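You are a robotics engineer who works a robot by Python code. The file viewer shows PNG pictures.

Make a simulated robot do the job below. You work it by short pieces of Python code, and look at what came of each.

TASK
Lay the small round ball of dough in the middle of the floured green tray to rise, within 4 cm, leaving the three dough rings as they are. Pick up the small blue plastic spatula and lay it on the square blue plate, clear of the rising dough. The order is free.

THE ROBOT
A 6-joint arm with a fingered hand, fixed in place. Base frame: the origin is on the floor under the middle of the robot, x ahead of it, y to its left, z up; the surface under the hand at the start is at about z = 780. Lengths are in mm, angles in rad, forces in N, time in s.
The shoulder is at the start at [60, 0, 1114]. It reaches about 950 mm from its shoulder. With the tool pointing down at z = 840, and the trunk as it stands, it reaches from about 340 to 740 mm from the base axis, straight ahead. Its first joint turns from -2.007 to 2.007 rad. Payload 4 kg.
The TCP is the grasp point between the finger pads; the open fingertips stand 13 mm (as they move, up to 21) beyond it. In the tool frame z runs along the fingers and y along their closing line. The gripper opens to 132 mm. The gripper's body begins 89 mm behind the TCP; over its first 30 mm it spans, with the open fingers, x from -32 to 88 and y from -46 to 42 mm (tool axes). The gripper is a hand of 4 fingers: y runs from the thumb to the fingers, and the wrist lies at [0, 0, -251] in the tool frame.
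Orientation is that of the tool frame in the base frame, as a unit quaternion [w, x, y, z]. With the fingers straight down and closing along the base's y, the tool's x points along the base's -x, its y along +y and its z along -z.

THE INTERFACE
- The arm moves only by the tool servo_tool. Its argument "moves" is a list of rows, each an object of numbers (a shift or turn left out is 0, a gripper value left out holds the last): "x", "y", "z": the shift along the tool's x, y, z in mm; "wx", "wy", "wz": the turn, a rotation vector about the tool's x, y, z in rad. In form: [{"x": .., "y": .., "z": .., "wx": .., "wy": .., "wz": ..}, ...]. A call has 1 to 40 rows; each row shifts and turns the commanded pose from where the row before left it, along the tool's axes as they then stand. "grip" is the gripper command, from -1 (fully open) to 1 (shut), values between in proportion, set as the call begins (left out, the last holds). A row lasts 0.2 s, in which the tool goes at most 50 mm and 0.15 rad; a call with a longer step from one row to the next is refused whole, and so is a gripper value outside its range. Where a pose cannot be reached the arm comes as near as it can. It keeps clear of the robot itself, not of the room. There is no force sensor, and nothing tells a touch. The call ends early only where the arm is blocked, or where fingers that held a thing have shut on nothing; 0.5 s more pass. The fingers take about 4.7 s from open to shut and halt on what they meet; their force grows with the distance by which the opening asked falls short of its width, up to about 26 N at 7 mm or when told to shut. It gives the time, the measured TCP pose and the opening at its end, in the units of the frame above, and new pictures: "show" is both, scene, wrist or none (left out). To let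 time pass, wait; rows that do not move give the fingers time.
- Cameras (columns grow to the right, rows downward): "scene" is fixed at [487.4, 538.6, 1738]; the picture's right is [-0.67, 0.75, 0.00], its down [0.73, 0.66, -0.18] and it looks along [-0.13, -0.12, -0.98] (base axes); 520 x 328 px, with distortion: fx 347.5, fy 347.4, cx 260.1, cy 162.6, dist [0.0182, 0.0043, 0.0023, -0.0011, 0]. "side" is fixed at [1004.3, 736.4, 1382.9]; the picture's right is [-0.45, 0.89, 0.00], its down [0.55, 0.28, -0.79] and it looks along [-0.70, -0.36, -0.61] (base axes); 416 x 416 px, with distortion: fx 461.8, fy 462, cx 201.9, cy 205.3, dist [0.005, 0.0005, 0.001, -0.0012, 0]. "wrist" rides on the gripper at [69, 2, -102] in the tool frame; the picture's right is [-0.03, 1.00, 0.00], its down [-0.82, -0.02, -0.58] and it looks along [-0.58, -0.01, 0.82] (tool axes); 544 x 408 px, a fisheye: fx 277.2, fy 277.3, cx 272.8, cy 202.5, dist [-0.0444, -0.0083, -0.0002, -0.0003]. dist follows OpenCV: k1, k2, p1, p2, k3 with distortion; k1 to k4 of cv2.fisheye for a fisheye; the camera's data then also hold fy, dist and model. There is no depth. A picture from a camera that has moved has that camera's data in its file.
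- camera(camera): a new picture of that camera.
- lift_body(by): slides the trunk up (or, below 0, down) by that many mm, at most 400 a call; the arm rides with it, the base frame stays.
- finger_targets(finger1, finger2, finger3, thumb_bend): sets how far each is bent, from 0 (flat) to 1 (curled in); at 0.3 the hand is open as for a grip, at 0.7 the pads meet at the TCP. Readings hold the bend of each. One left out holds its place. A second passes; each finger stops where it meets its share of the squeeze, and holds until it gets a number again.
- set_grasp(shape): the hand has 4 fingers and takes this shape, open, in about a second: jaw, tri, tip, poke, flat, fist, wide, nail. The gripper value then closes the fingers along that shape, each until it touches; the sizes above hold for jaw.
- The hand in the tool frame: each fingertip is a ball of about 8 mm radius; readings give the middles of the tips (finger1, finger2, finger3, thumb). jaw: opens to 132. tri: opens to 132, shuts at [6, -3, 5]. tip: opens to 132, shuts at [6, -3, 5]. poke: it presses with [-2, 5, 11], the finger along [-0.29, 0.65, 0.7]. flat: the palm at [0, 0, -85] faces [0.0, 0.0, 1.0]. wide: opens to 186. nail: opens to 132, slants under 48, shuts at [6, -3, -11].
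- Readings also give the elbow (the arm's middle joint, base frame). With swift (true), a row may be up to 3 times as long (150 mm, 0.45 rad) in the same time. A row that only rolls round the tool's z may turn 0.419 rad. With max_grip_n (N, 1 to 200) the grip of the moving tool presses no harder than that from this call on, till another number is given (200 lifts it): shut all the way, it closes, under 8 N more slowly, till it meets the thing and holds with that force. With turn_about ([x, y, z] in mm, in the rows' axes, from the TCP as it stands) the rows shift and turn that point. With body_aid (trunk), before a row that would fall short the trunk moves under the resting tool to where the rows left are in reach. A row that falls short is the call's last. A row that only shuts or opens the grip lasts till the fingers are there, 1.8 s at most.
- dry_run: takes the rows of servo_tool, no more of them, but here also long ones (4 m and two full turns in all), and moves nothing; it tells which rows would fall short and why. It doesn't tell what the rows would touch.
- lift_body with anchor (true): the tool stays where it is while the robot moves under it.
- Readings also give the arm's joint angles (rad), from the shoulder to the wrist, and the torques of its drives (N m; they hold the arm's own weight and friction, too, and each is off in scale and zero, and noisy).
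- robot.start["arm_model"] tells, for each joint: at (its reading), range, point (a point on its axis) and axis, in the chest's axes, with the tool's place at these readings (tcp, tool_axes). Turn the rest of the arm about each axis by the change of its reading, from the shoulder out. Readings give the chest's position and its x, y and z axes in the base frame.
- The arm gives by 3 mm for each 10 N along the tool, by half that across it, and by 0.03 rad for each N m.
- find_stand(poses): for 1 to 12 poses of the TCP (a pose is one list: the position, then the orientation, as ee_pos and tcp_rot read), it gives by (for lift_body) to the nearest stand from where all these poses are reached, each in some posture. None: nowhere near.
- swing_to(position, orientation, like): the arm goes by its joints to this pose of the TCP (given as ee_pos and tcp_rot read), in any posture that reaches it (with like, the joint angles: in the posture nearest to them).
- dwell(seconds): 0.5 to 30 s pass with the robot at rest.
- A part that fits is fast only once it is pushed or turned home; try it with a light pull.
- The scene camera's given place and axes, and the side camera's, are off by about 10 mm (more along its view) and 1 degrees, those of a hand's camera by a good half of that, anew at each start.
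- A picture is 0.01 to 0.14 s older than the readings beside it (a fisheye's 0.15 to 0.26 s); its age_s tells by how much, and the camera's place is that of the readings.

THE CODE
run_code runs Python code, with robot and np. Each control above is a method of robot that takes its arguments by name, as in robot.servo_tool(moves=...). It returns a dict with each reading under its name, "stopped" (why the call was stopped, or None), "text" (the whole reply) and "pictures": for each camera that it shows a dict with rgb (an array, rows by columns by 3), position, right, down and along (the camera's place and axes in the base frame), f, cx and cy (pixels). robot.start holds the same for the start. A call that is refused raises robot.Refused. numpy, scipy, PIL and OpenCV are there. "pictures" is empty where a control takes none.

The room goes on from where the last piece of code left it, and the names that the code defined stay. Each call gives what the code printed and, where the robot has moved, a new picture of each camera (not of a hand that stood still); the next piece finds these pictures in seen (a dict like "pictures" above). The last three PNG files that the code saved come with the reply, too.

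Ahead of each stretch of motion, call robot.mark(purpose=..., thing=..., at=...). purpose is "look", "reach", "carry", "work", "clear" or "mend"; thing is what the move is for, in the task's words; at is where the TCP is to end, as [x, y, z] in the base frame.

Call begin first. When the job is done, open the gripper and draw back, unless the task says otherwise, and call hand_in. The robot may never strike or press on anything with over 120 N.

Request:
begin()

```text
The code runs in /workdir/runs/start0.
time_s: 0.0
ee_pos: [265.6, 346.3, 1097.6]
tcp_rot: [0.0, 0.0, 1.0, -0.001]
grip_width: 132.0
shape: jaw
bend: [0.3, 0.3, 0.3, 0.3]
fingertips: [[18.3, 73.8, 5.4], [-18.4, 74.4, 5.0], [-17.3, -73.6, 5.1], [18.1, -74.1, 4.6]]
joint angles: [-1.037, 0.248, 0.0, 1.901, 0.0, 0.993, -0.534]
joint torques: [-0.41, -10.82, 0.16, -5.34, 0.06, 0.1, -0.09]
elbow: [126.0, 111.6, 1482.5]
trunk travel left (down, up): [-821.0, 169.0]
chest position: [1.1, -0.3, 1113.3]
chest axes: [[1.0, 0.0, 0.0], [0.0, 1.0, 0.0], [0.0, 0.0, 1.0]]
at 0 s; pictures: scene, wrist, side
```

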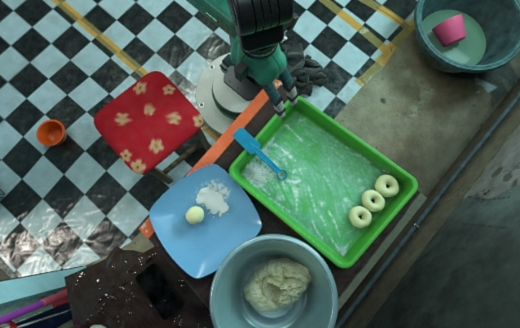

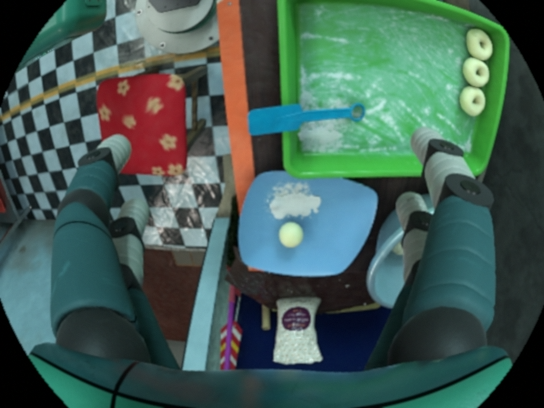

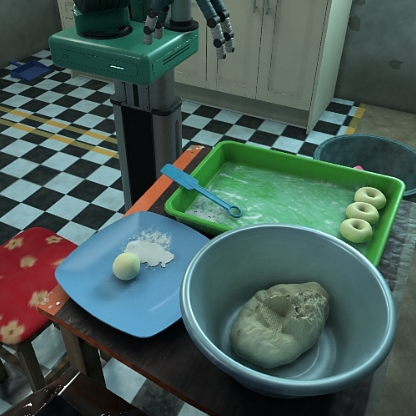

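```python
from PIL import Image
import cv2
S=robot.start
print(S.keys())
for k,p in S['pictures'].items():
    print(k,{a:(b if a!='rgb' else b.shape) for a,b in p.items()})
    im=Image.fromarray(p['rgb']); im.resize((im.width*3,im.height*3),Image.LANCZOS).save(k+'0.png')
print(S['arm_model'])
```

```text
dict_keys(['stopped', 'text', 'time_s', 'ee_pos', 'tcp_rot', 'grip_width', 'shape', 'bend', 'fingertips', 'joint angles', 'joint torques', 'elbow', 'trunk travel left (down, up)', 'chest position', 'chest axes', 'pictures', 'arm_model'])
scene {'position': array([ 487.4,  538.6, 1738. ]), 'right': array([-0.6667,  0.7453,  0.    ]), 'down': array([ 0.7332,  0.6559, -0.1794]), 'along': array([-0.1337, -0.1196, -0.9838]), 'f': 347.5, 'cx': 260.1, 'cy': 162.6, 'fy': 347.4, 'dist': array([ 0.0182,  0.0043,  0.0023, -0.0011,  0.    ]), 'model': 'radial', 'age_s': 0.112, 'rgb': (328, 520, 3)}
wrist {'position': array([ 195.6,  350.8, 1199.4]), 'right': array([2.740e-02, 9.996e-01, 3.000e-04]), 'down': array([ 0.8164, -0.0226,  0.5771]), 'along': array([ 0.5769, -0.0156, -0.8167]), 'f': 277.2, 'cx': 272.8, 'cy': 202.5, 'fy': 277.3, 'dist': array([-0.0444, -0.0083, -0.0002, -0.0003]), 'model': 'fisheye', 'age_s': 0.233, 'rgb': (408, 544, 3)}
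side {'position': array([1004.3,  736.4, 1382.9]), 'right': array([-0.452,  0.892,  0.   ]), 'down': array([ 0.5474,  0.2774, -0.7896]), 'along': array([-0.7043, -0.3569, -0.6137]), 'f': 461.8, 'cx': 201.9, 'cy': 205.3, 'fy': 462.0, 'dist': array([ 0.005 ,  0.0005,  0.001 , -0.0012,  0.    ]), 'model': 'radial', 'age_s': 0.097, 'rgb': (416, 416, 3)}
{'at': [-1.0362, 0.24801, 0.0, 1.90066, 0.0, 0.99292, -0.53442], 'range': [[-1.95477, 1.95477], [-0.31416, 2.70526], [0.0, 0.0], [0.03491, 2.56563], [-2.86234, 2.86234], [-2.00713, 2.00713], [-3.00197, 3.00197]], 'point': [[60.0, 0.0, -100.0], [60.0, 0.0, 0.0], [74.6, 24.7, 113.4], [127.2, 113.4, 368.8], [178.5, 200.2, 347.5], [265.6, 347.3, 236.0], [265.6, 347.3, 166.0]], 'axis': [[0.0, 0.0, -1.0], [-0.8605, 0.5095, 0.0], [0.0, 0.0, 0.0], [-0.8605, 0.5095, 0.0], [0.4267, 0.7208, -0.5463], [-0.8605, 0.5094, 0.0], [0.0, -0.0001, -1.0]], 'slides': [False, False, False, False, False, False, False], 'tcp': [265.6, 347.3, -15.3], 'tool_axes': [[-1.0, 0.0, 0.0], [0.0, 1.0, -0.0001], [0.0, -0.0001, -1.0]]}
at 0 s; pictures: scene0.png, wrist0.png, side0.png
```

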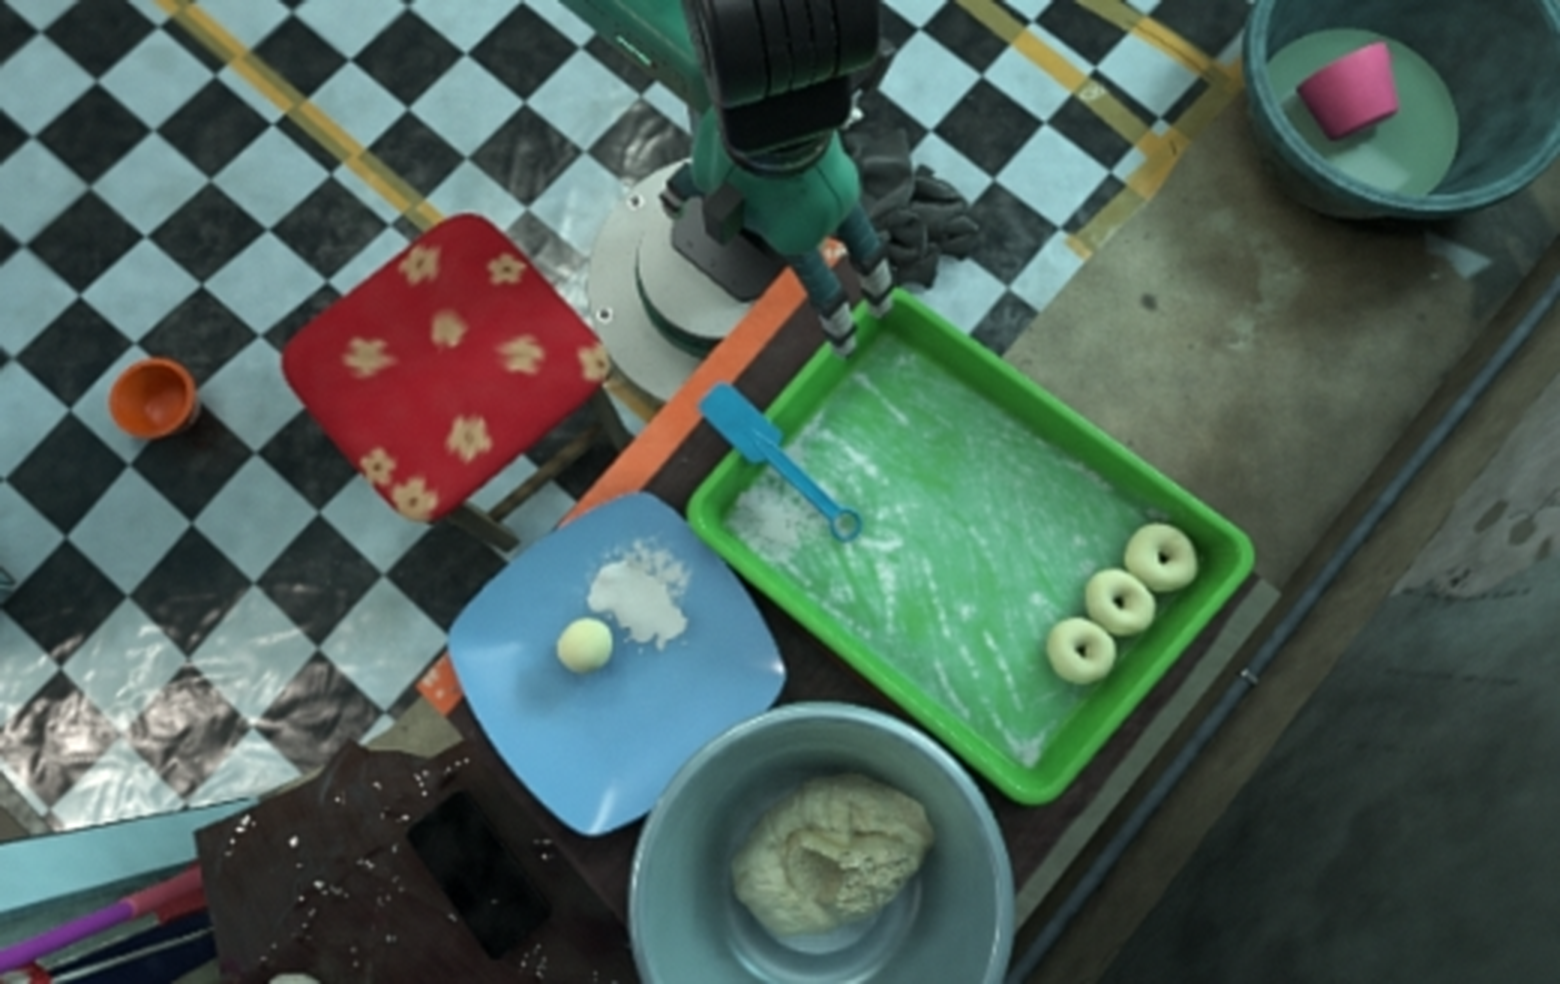

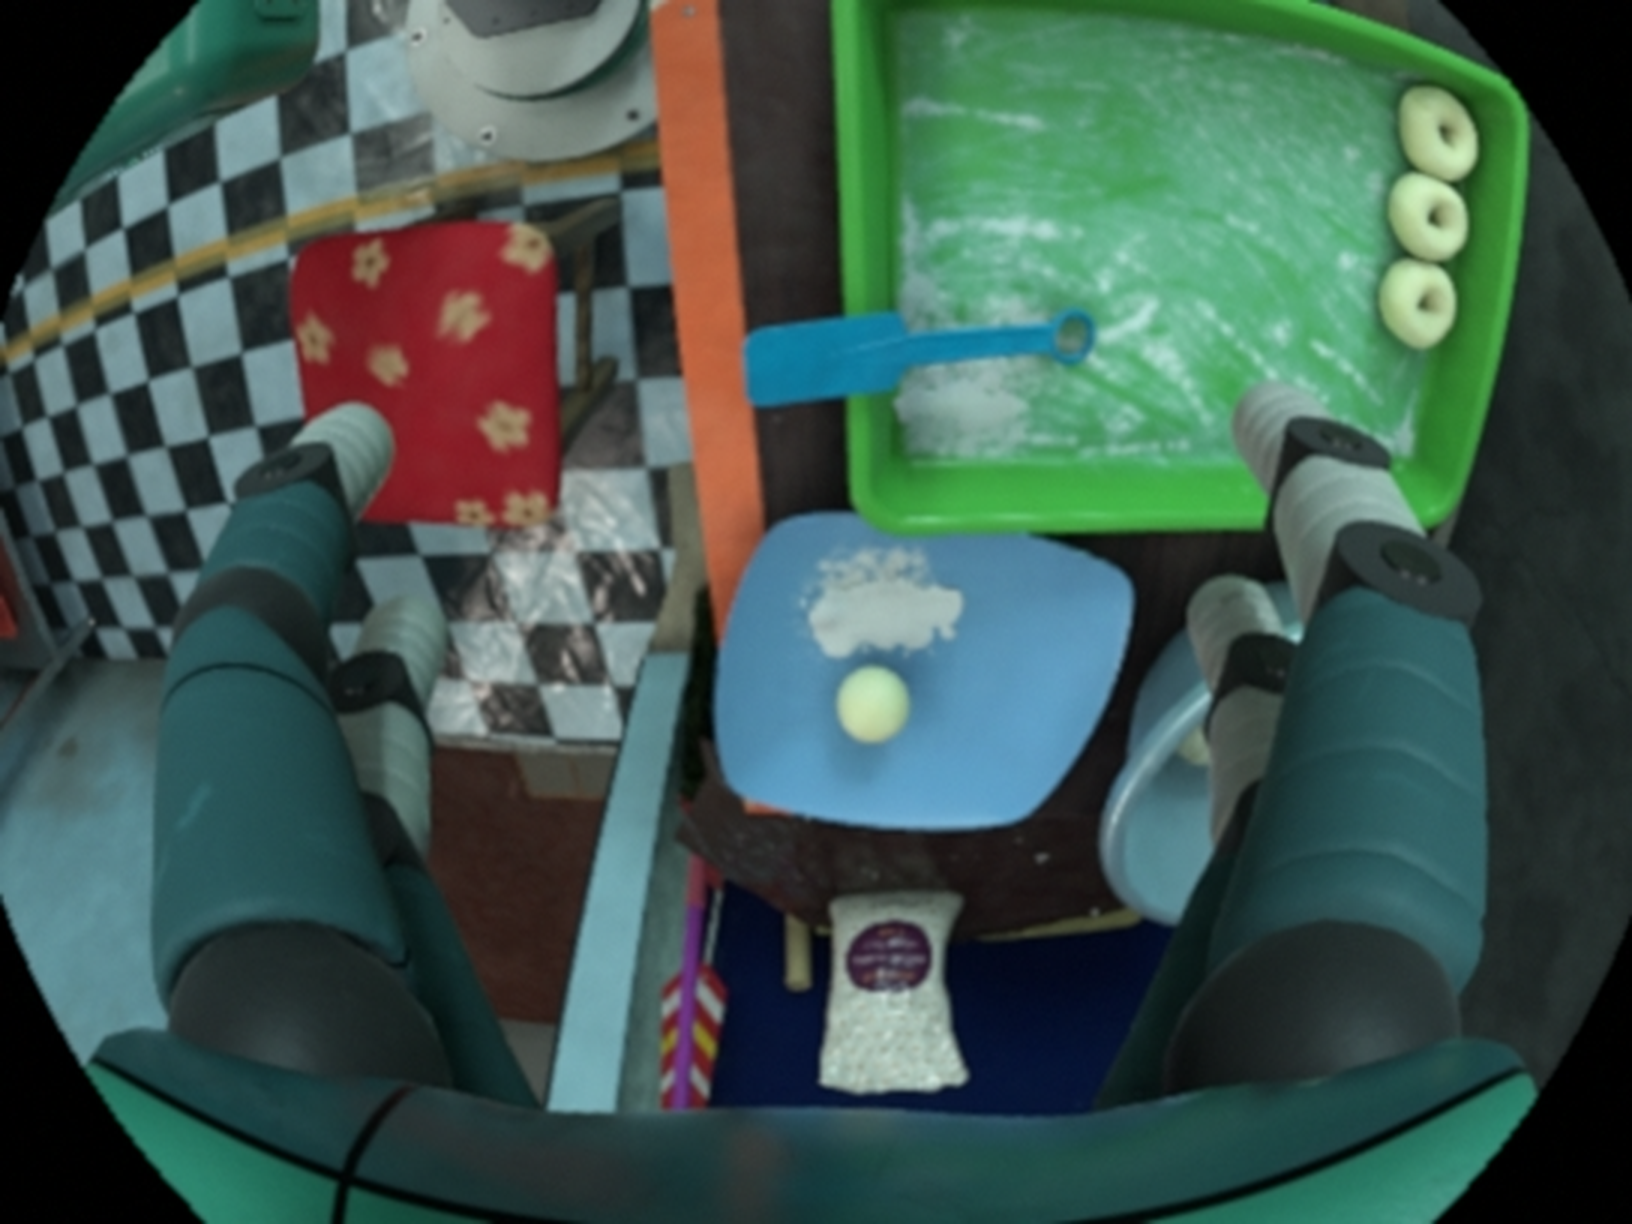

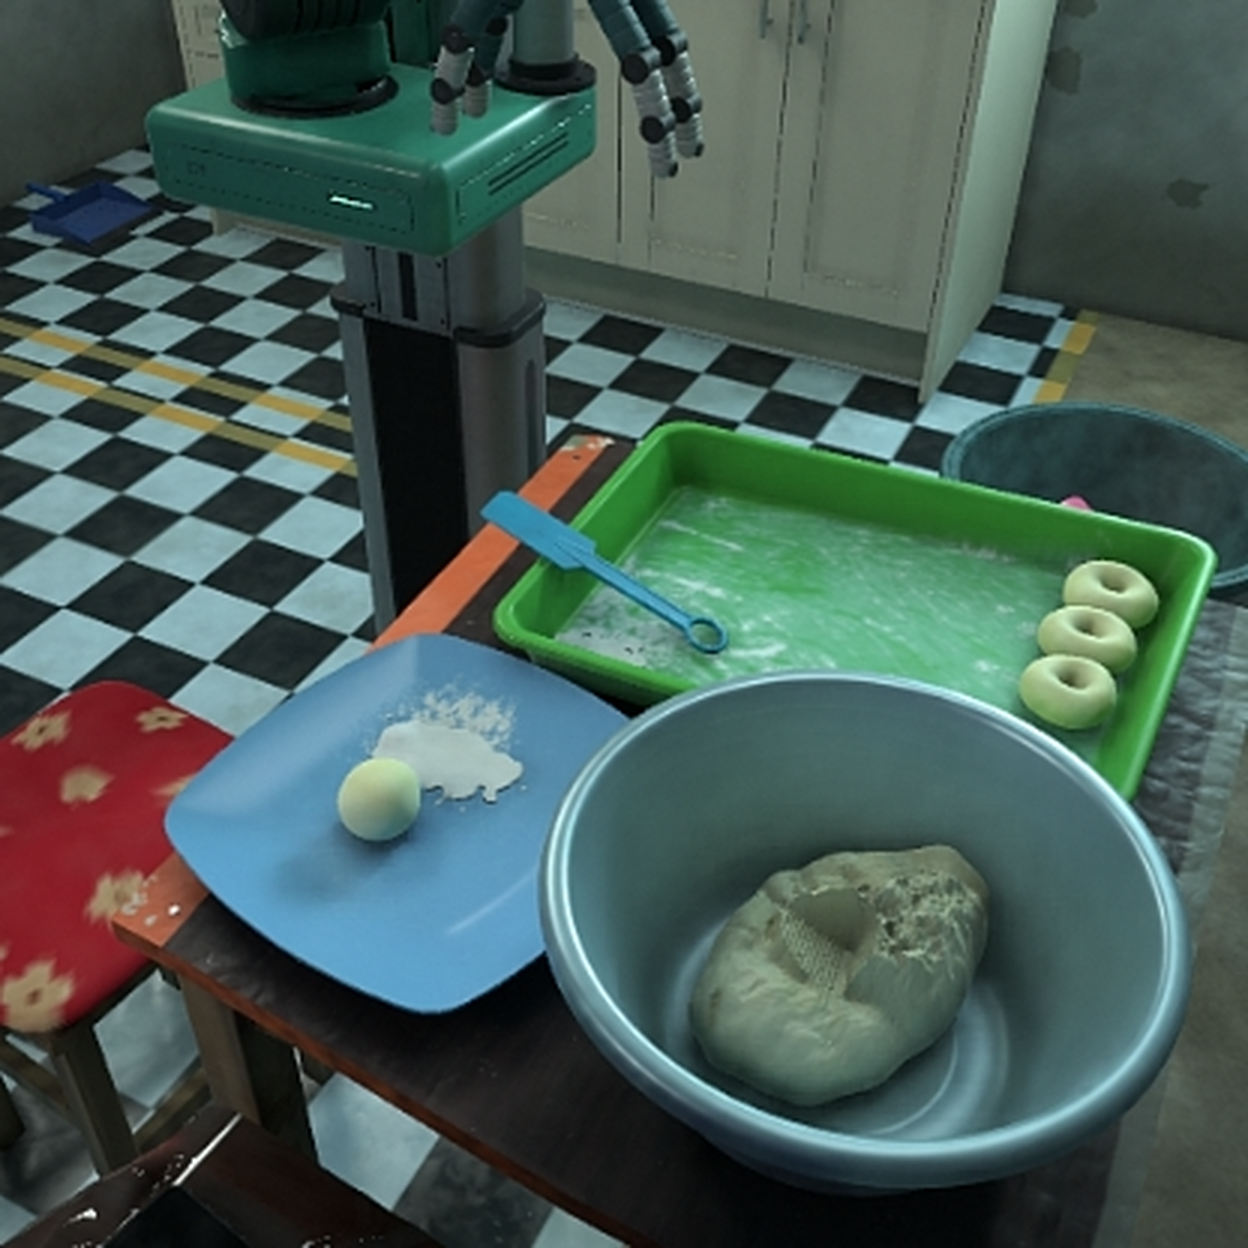

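```python
from PIL import ImageDraw
from scipy.spatial.transform import Rotation as Rot
from scipy.optimize import least_squares
P0=S['pictures']
def axes(p): return np.array([p['right'],p['down'],p['along']],float)
def K(p): return np.array([[p['f'],0,p['cx']],[0,p['fy'],p['cy']],[0,0,1.]])
def ray(p,uv):
    a=np.array(uv,float).reshape(1,1,2)
    if p['model']=='fisheye': n=cv2.fisheye.undistortPoints(a,K(p),np.array(p['dist'],float))
    else: n=cv2.undistortPoints(a,K(p),np.array(p['dist'],float))
    d=axes(p).T@np.r_[n.ravel(),1]; return np.array(p['position'],float),d/np.linalg.norm(d)
def proj(p,X):
    X=np.atleast_2d(np.array(X,float)); c=(X-p['position'])@axes(p).T
    if p['model']=='fisheye': u,_=cv2.fisheye.projectPoints(c.reshape(-1,1,3),np.zeros(3),np.zeros(3),K(p),np.array(p['dist'],float))
    else: u,_=cv2.projectPoints(c.reshape(-1,1,3),np.zeros(3),np.zeros(3),K(p),np.array(p['dist'],float))
    return u.reshape(-1,2)
def onz(p,uv,z):
    o,d=ray(p,uv); return o+d*(z-o[2])/d[2]
def tri(obs):
    A=np.zeros((3,3));b=np.zeros(3);R=[]
    for p,uv in obs:
        o,d=ray(p,uv);M=np.eye(3)-np.outer(d,d);A+=M;b+=M@o;R.append((o,M))
    X=np.linalg.solve(A,b); return X,[round(float(np.linalg.norm(M@(X-o))),1) for o,M in R]
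def crop(p,box,s,name,pts=None,step=10):
    x0,y0,x1,y1=box
    im=Image.fromarray(p['rgb']).crop(box).resize(((x1-x0)*s,(y1-y0)*s),Image.BICUBIC)
    d=ImageDraw.Draw(im)
    for x in range((x0//step+1)*step,x1,step):
        X=(x-x0+.5)*s; d.line([(X,0),(X,8)],fill='yellow'); d.text((X-8,10),str(x),fill='yellow')
        for y in range((y0//step+1)*step,y1,step):
            Y=(y-y0+.5)*s; d.ellipse([X-1,Y-1,X+1,Y+1],fill='yellow')
    for y in range((y0//step+1)*step,y1,step):
        Y=(y-y0+.5)*s; d.line([(0,Y),(8,Y)],fill='yellow'); d.text((10,Y-5),str(y),fill='yellow')
    if pts is not None:
        for u,v in pts:
            X=(u-x0+.5)*s;Y=(v-y0+.5)*s; d.ellipse([X-2.5,Y-2.5,X+2.5,Y+2.5],fill='red')
    im.save(name)
np.set_printoptions(precision=3,suppress=True)
# average several still pictures for less grain
def avg(cam,n=6):
    ps=[robot.camera(camera=cam)['pictures'][cam] for _ in range(n)]
    p=dict(ps[-1]); p['rgb']=np.mean([q['rgb'] for q in ps],0).round().astype(np.uint8); return p
P0={c:avg(c) for c in ['scene','side','wrist']}
crop(P0['scene'],(220,115,310,195),12,'a.png')
crop(P0['side'],(150,150,260,235),11,'b.png')
crop(P0['wrist'],(240,80,380,160),9,'c.png')
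```

```text
at 0 s; pictures: a.png, b.png, c.png
```

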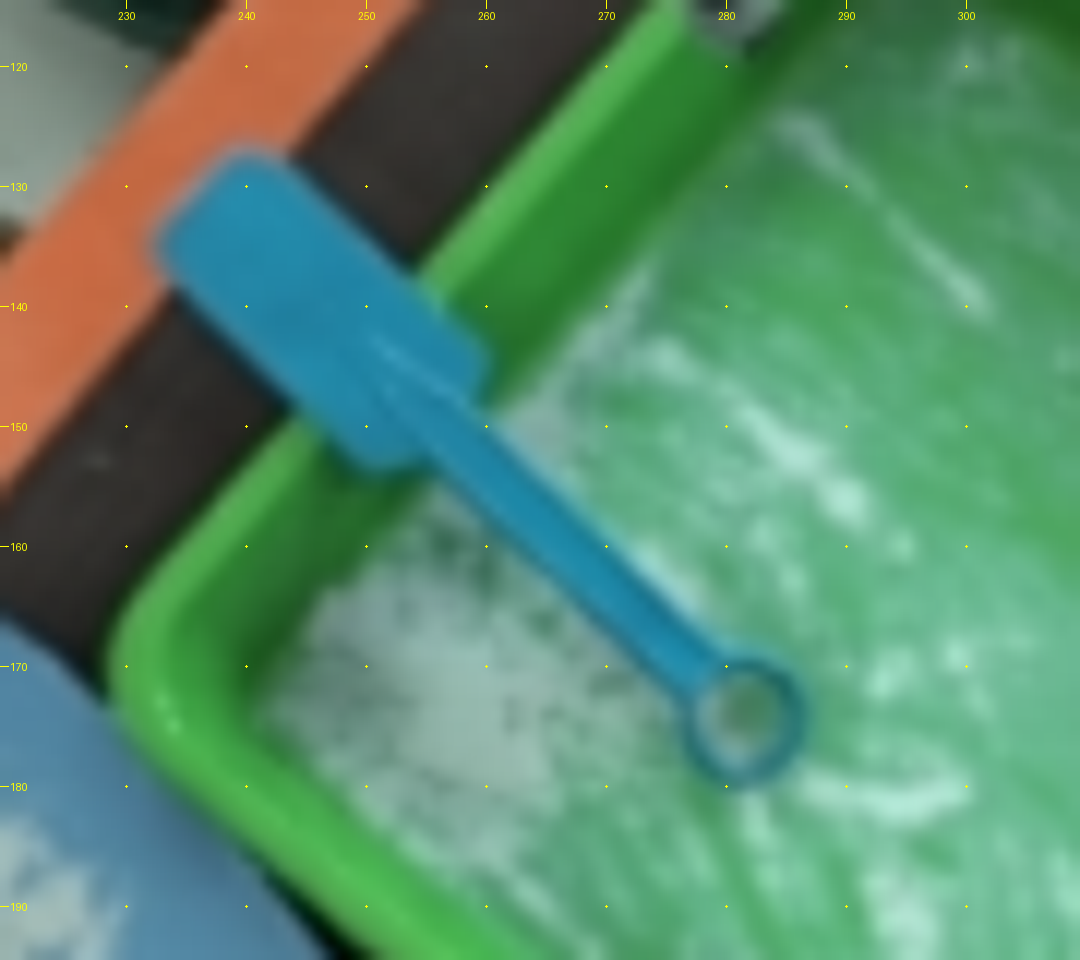

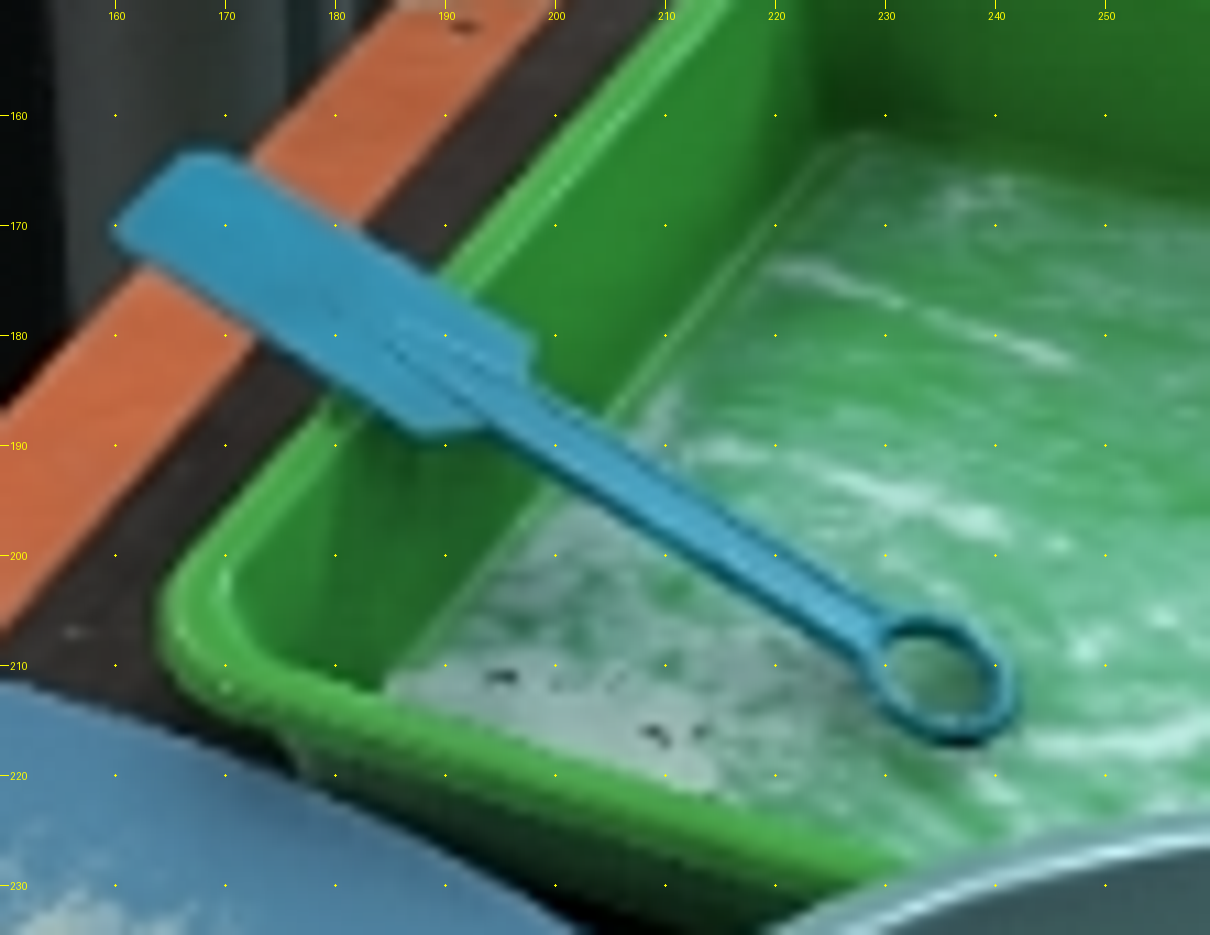

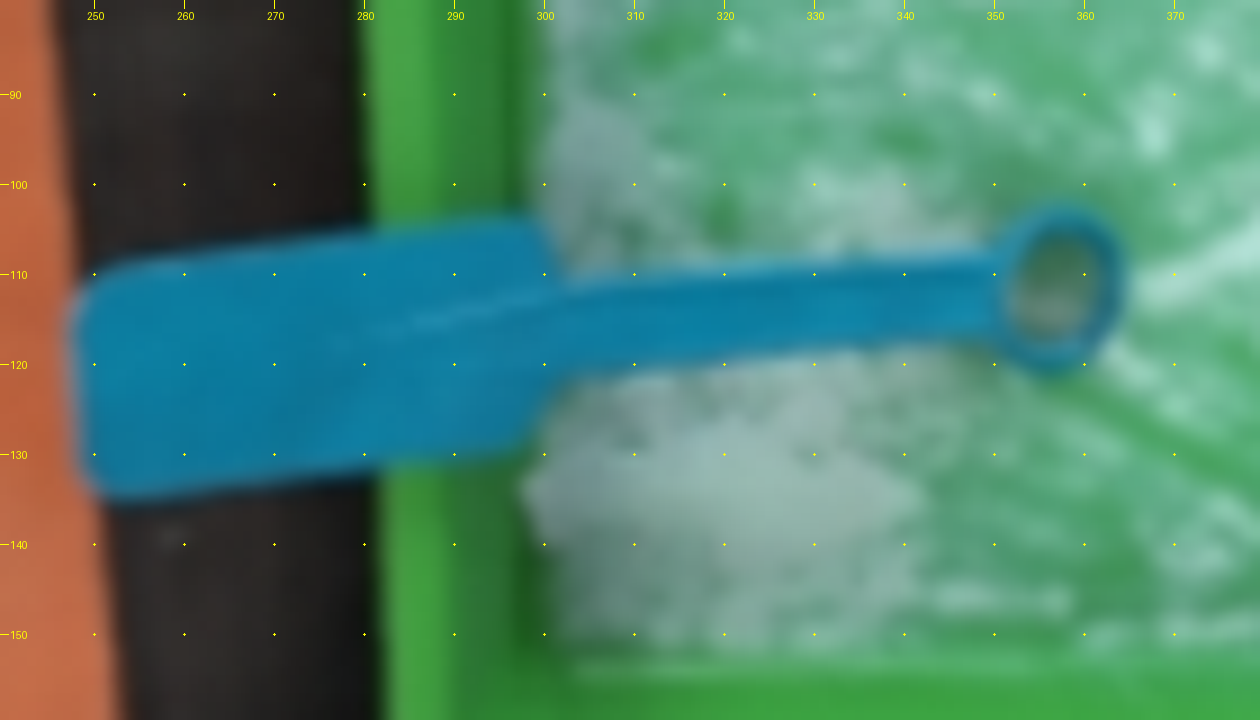

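```python
crop(P0['scene'],(135,155,275,290),8,'a.png')
crop(P0['side'],(30,200,220,345),7,'b.png')
crop(P0['wrist'],(225,160,390,290),8,'c.png')
```

```text
at 0 s; pictures: a.png, b.png, c.png
```

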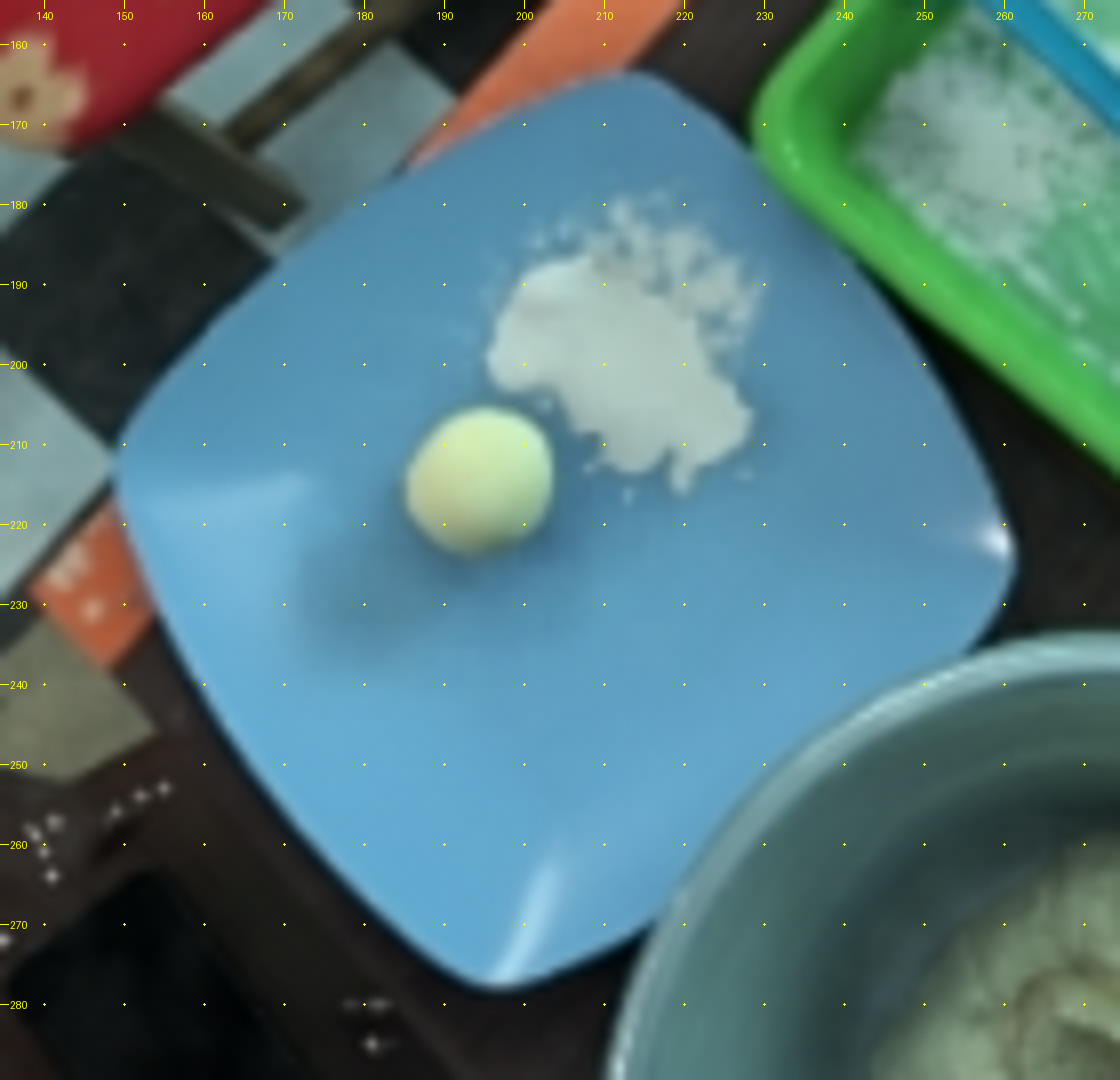

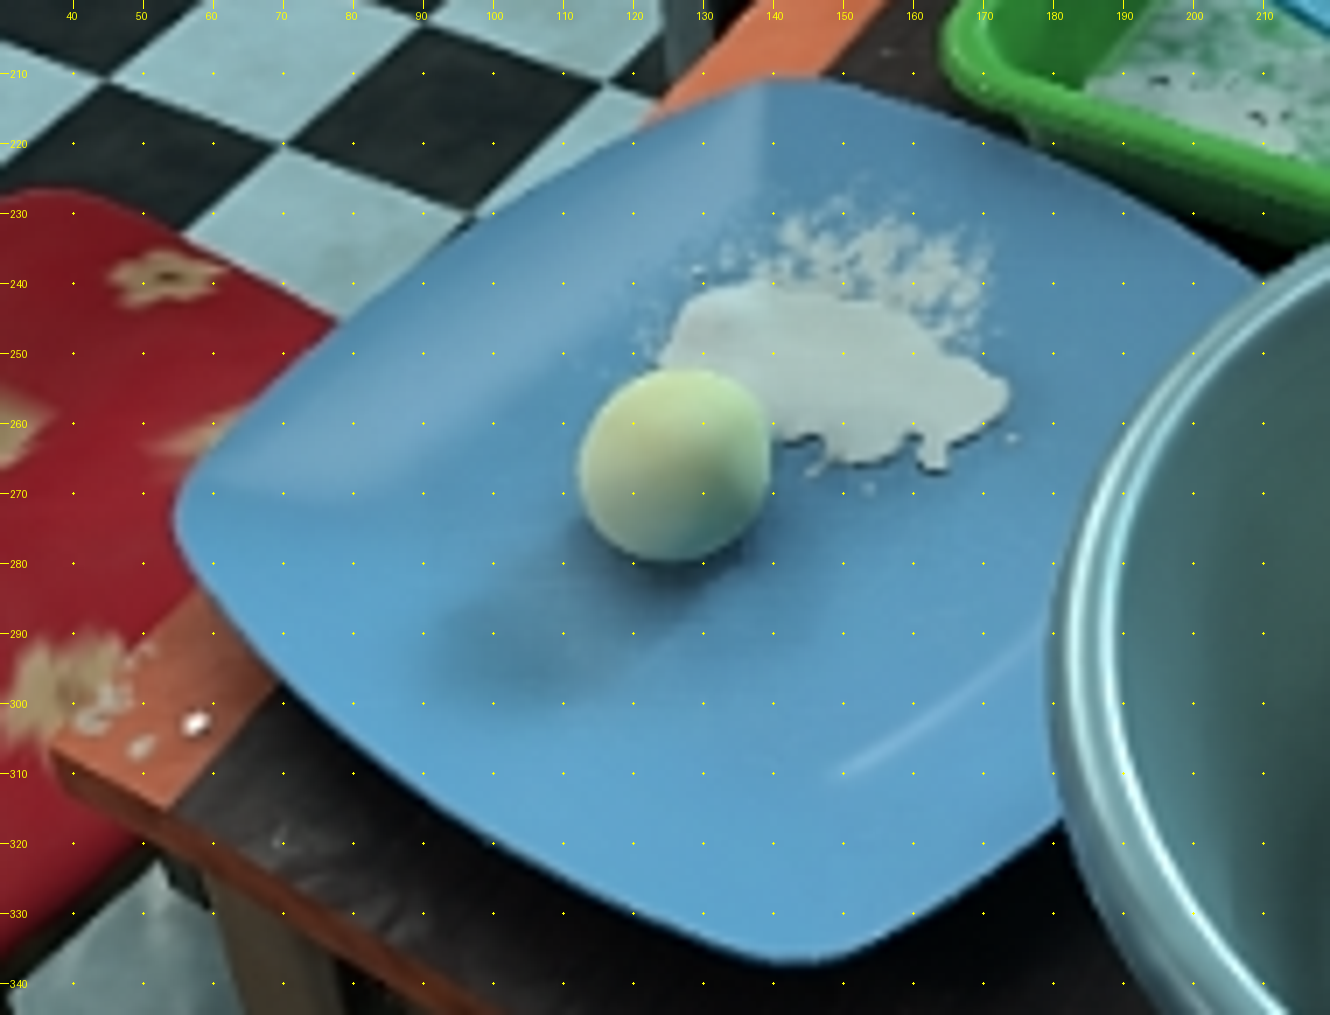

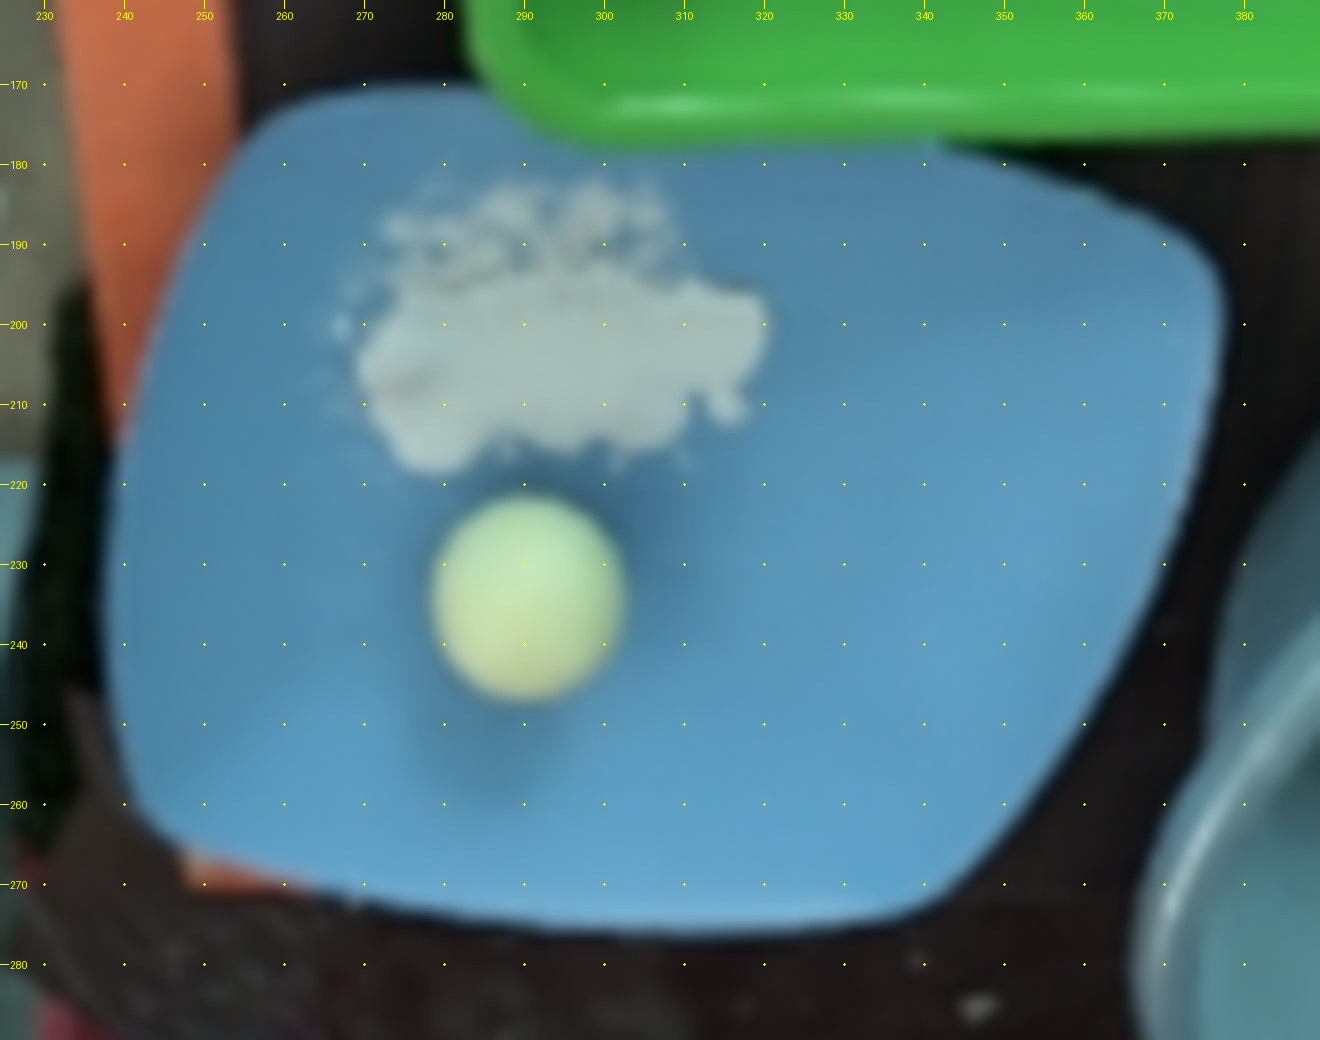

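```python
crop(P0['scene'],(220,70,430,280),6,'a2.png')
crop(P0['side'],(160,130,416,280),6,'b2.png')
crop(P0['wrist'],(270,0,520,190),6,'c2.png')
```

```text
at 0 s; pictures: a2.png, b2.png, c2.png
```

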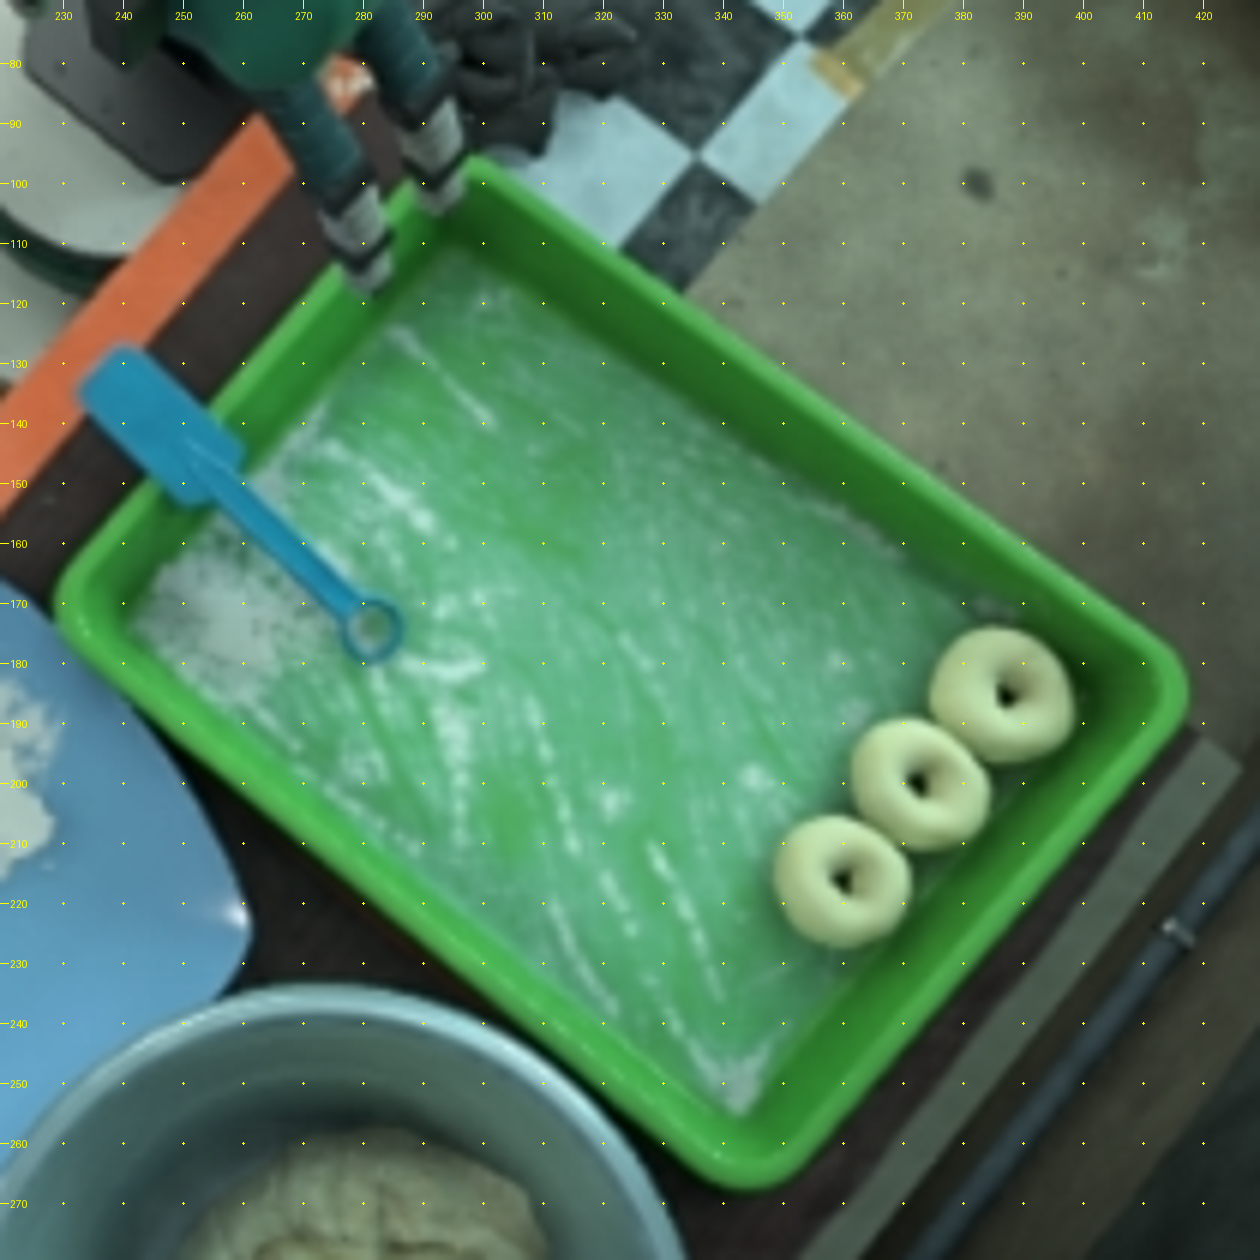

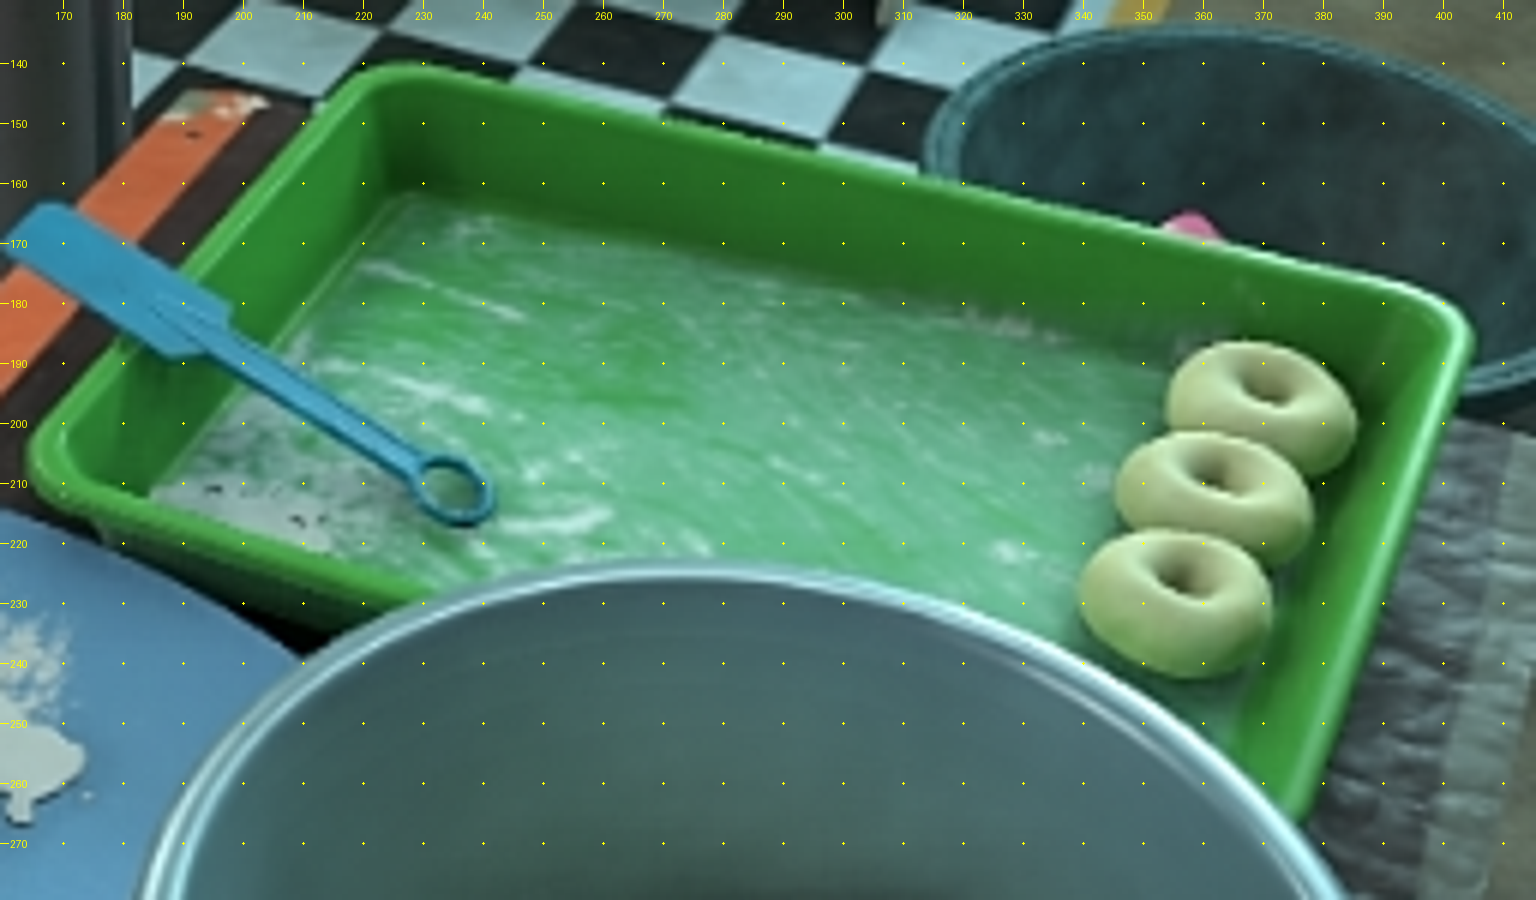

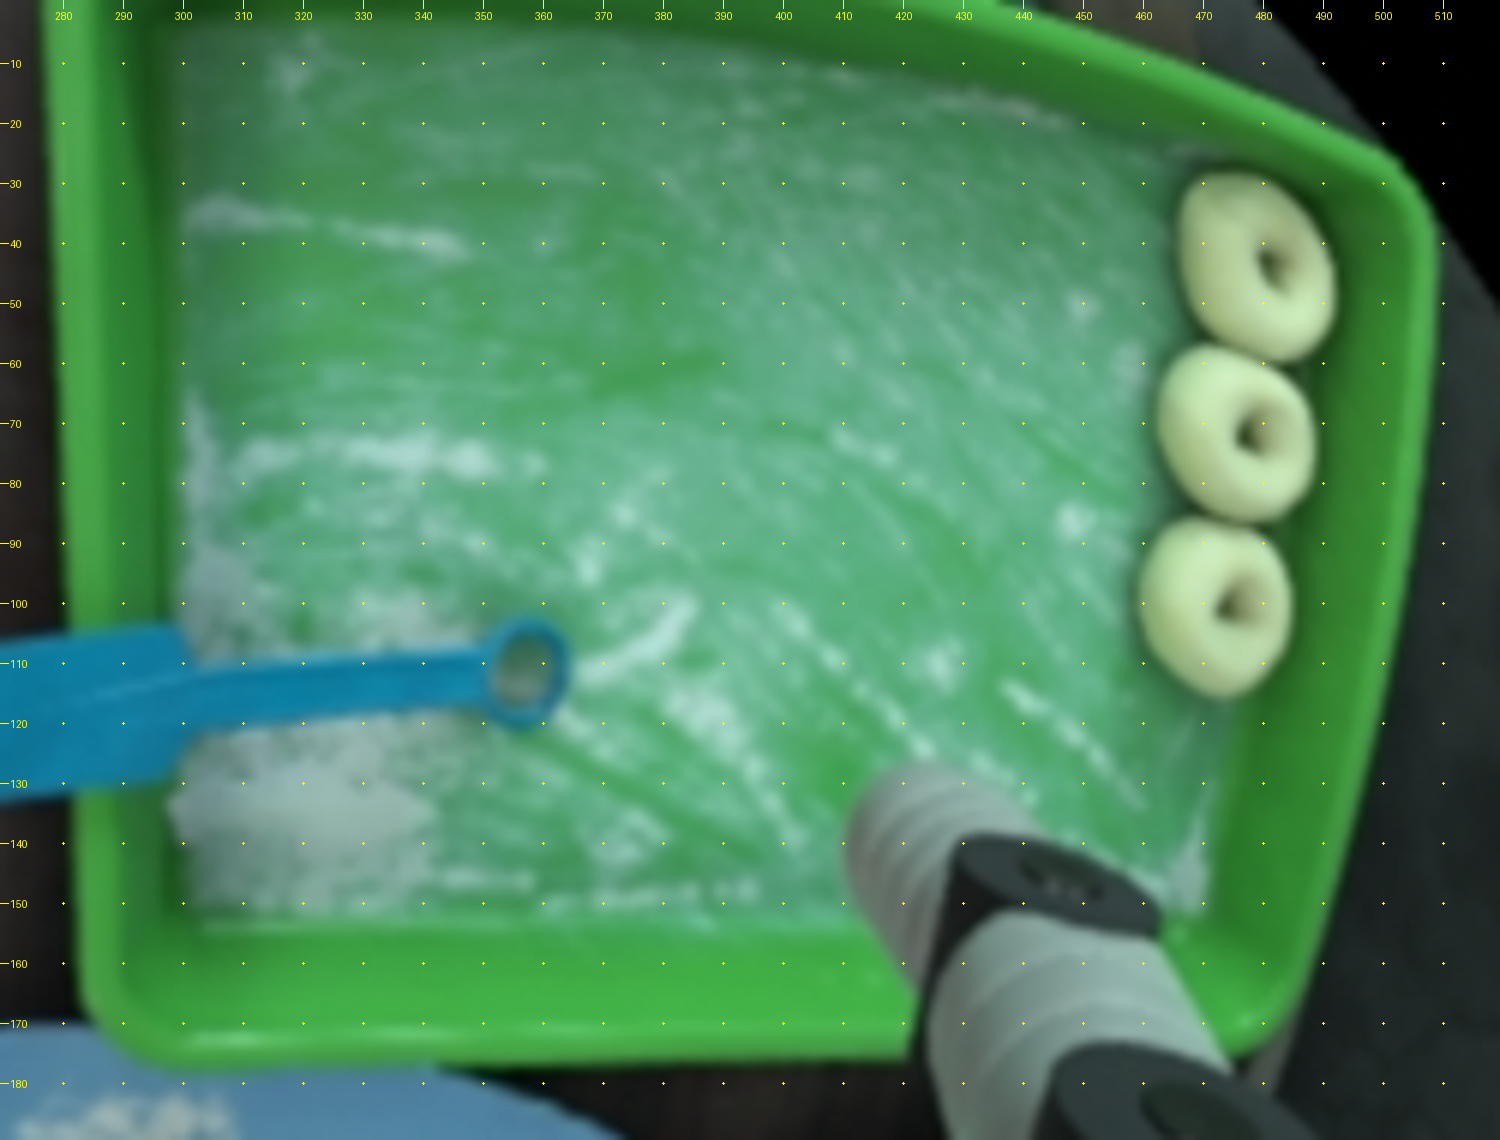

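```python
def Rq(q): return Rot.from_quat([q[1],q[2],q[3],q[0]]).as_matrix()
R0=Rq(S['tcp_rot']); T0=np.array(S['ee_pos'])
tips0=T0+np.array([[18,74,5],[-18,74,5],[-18,-74,5],[18,-74,5]])@R0.T
print(tips0)
for c in P0: print(c,proj(P0[c],tips0))
crop(P0['scene'],(205,40,315,130),10,'a3.png',proj(P0['scene'],tips0))
crop(P0['side'],(130,0,250,75),10,'b3.png',proj(P0['side'],tips0))
crop(P0['wrist'],(60,100,500,260),3,'c3.png',proj(P0['wrist'],tips0),20)
```

```text
[[ 247.6    420.29  1092.452]
 [ 283.6    420.29  1092.452]
 [ 283.6    272.29  1092.748]
 [ 247.6    272.29  1092.748]]
scene [[296.643  92.488]
 [284.581 105.532]
 [228.689  58.305]
 [240.841  45.895]]
side [[235.486  52.571]
 [227.155  59.11 ]
 [153.956  45.689]
 [163.913  39.93 ]]
wrist [[421.037 158.89 ]
 [405.052 218.251]
 [135.955 224.21 ]
 [116.187 167.295]]
at 0 s; pictures: a3.png, b3.png, c3.png
```

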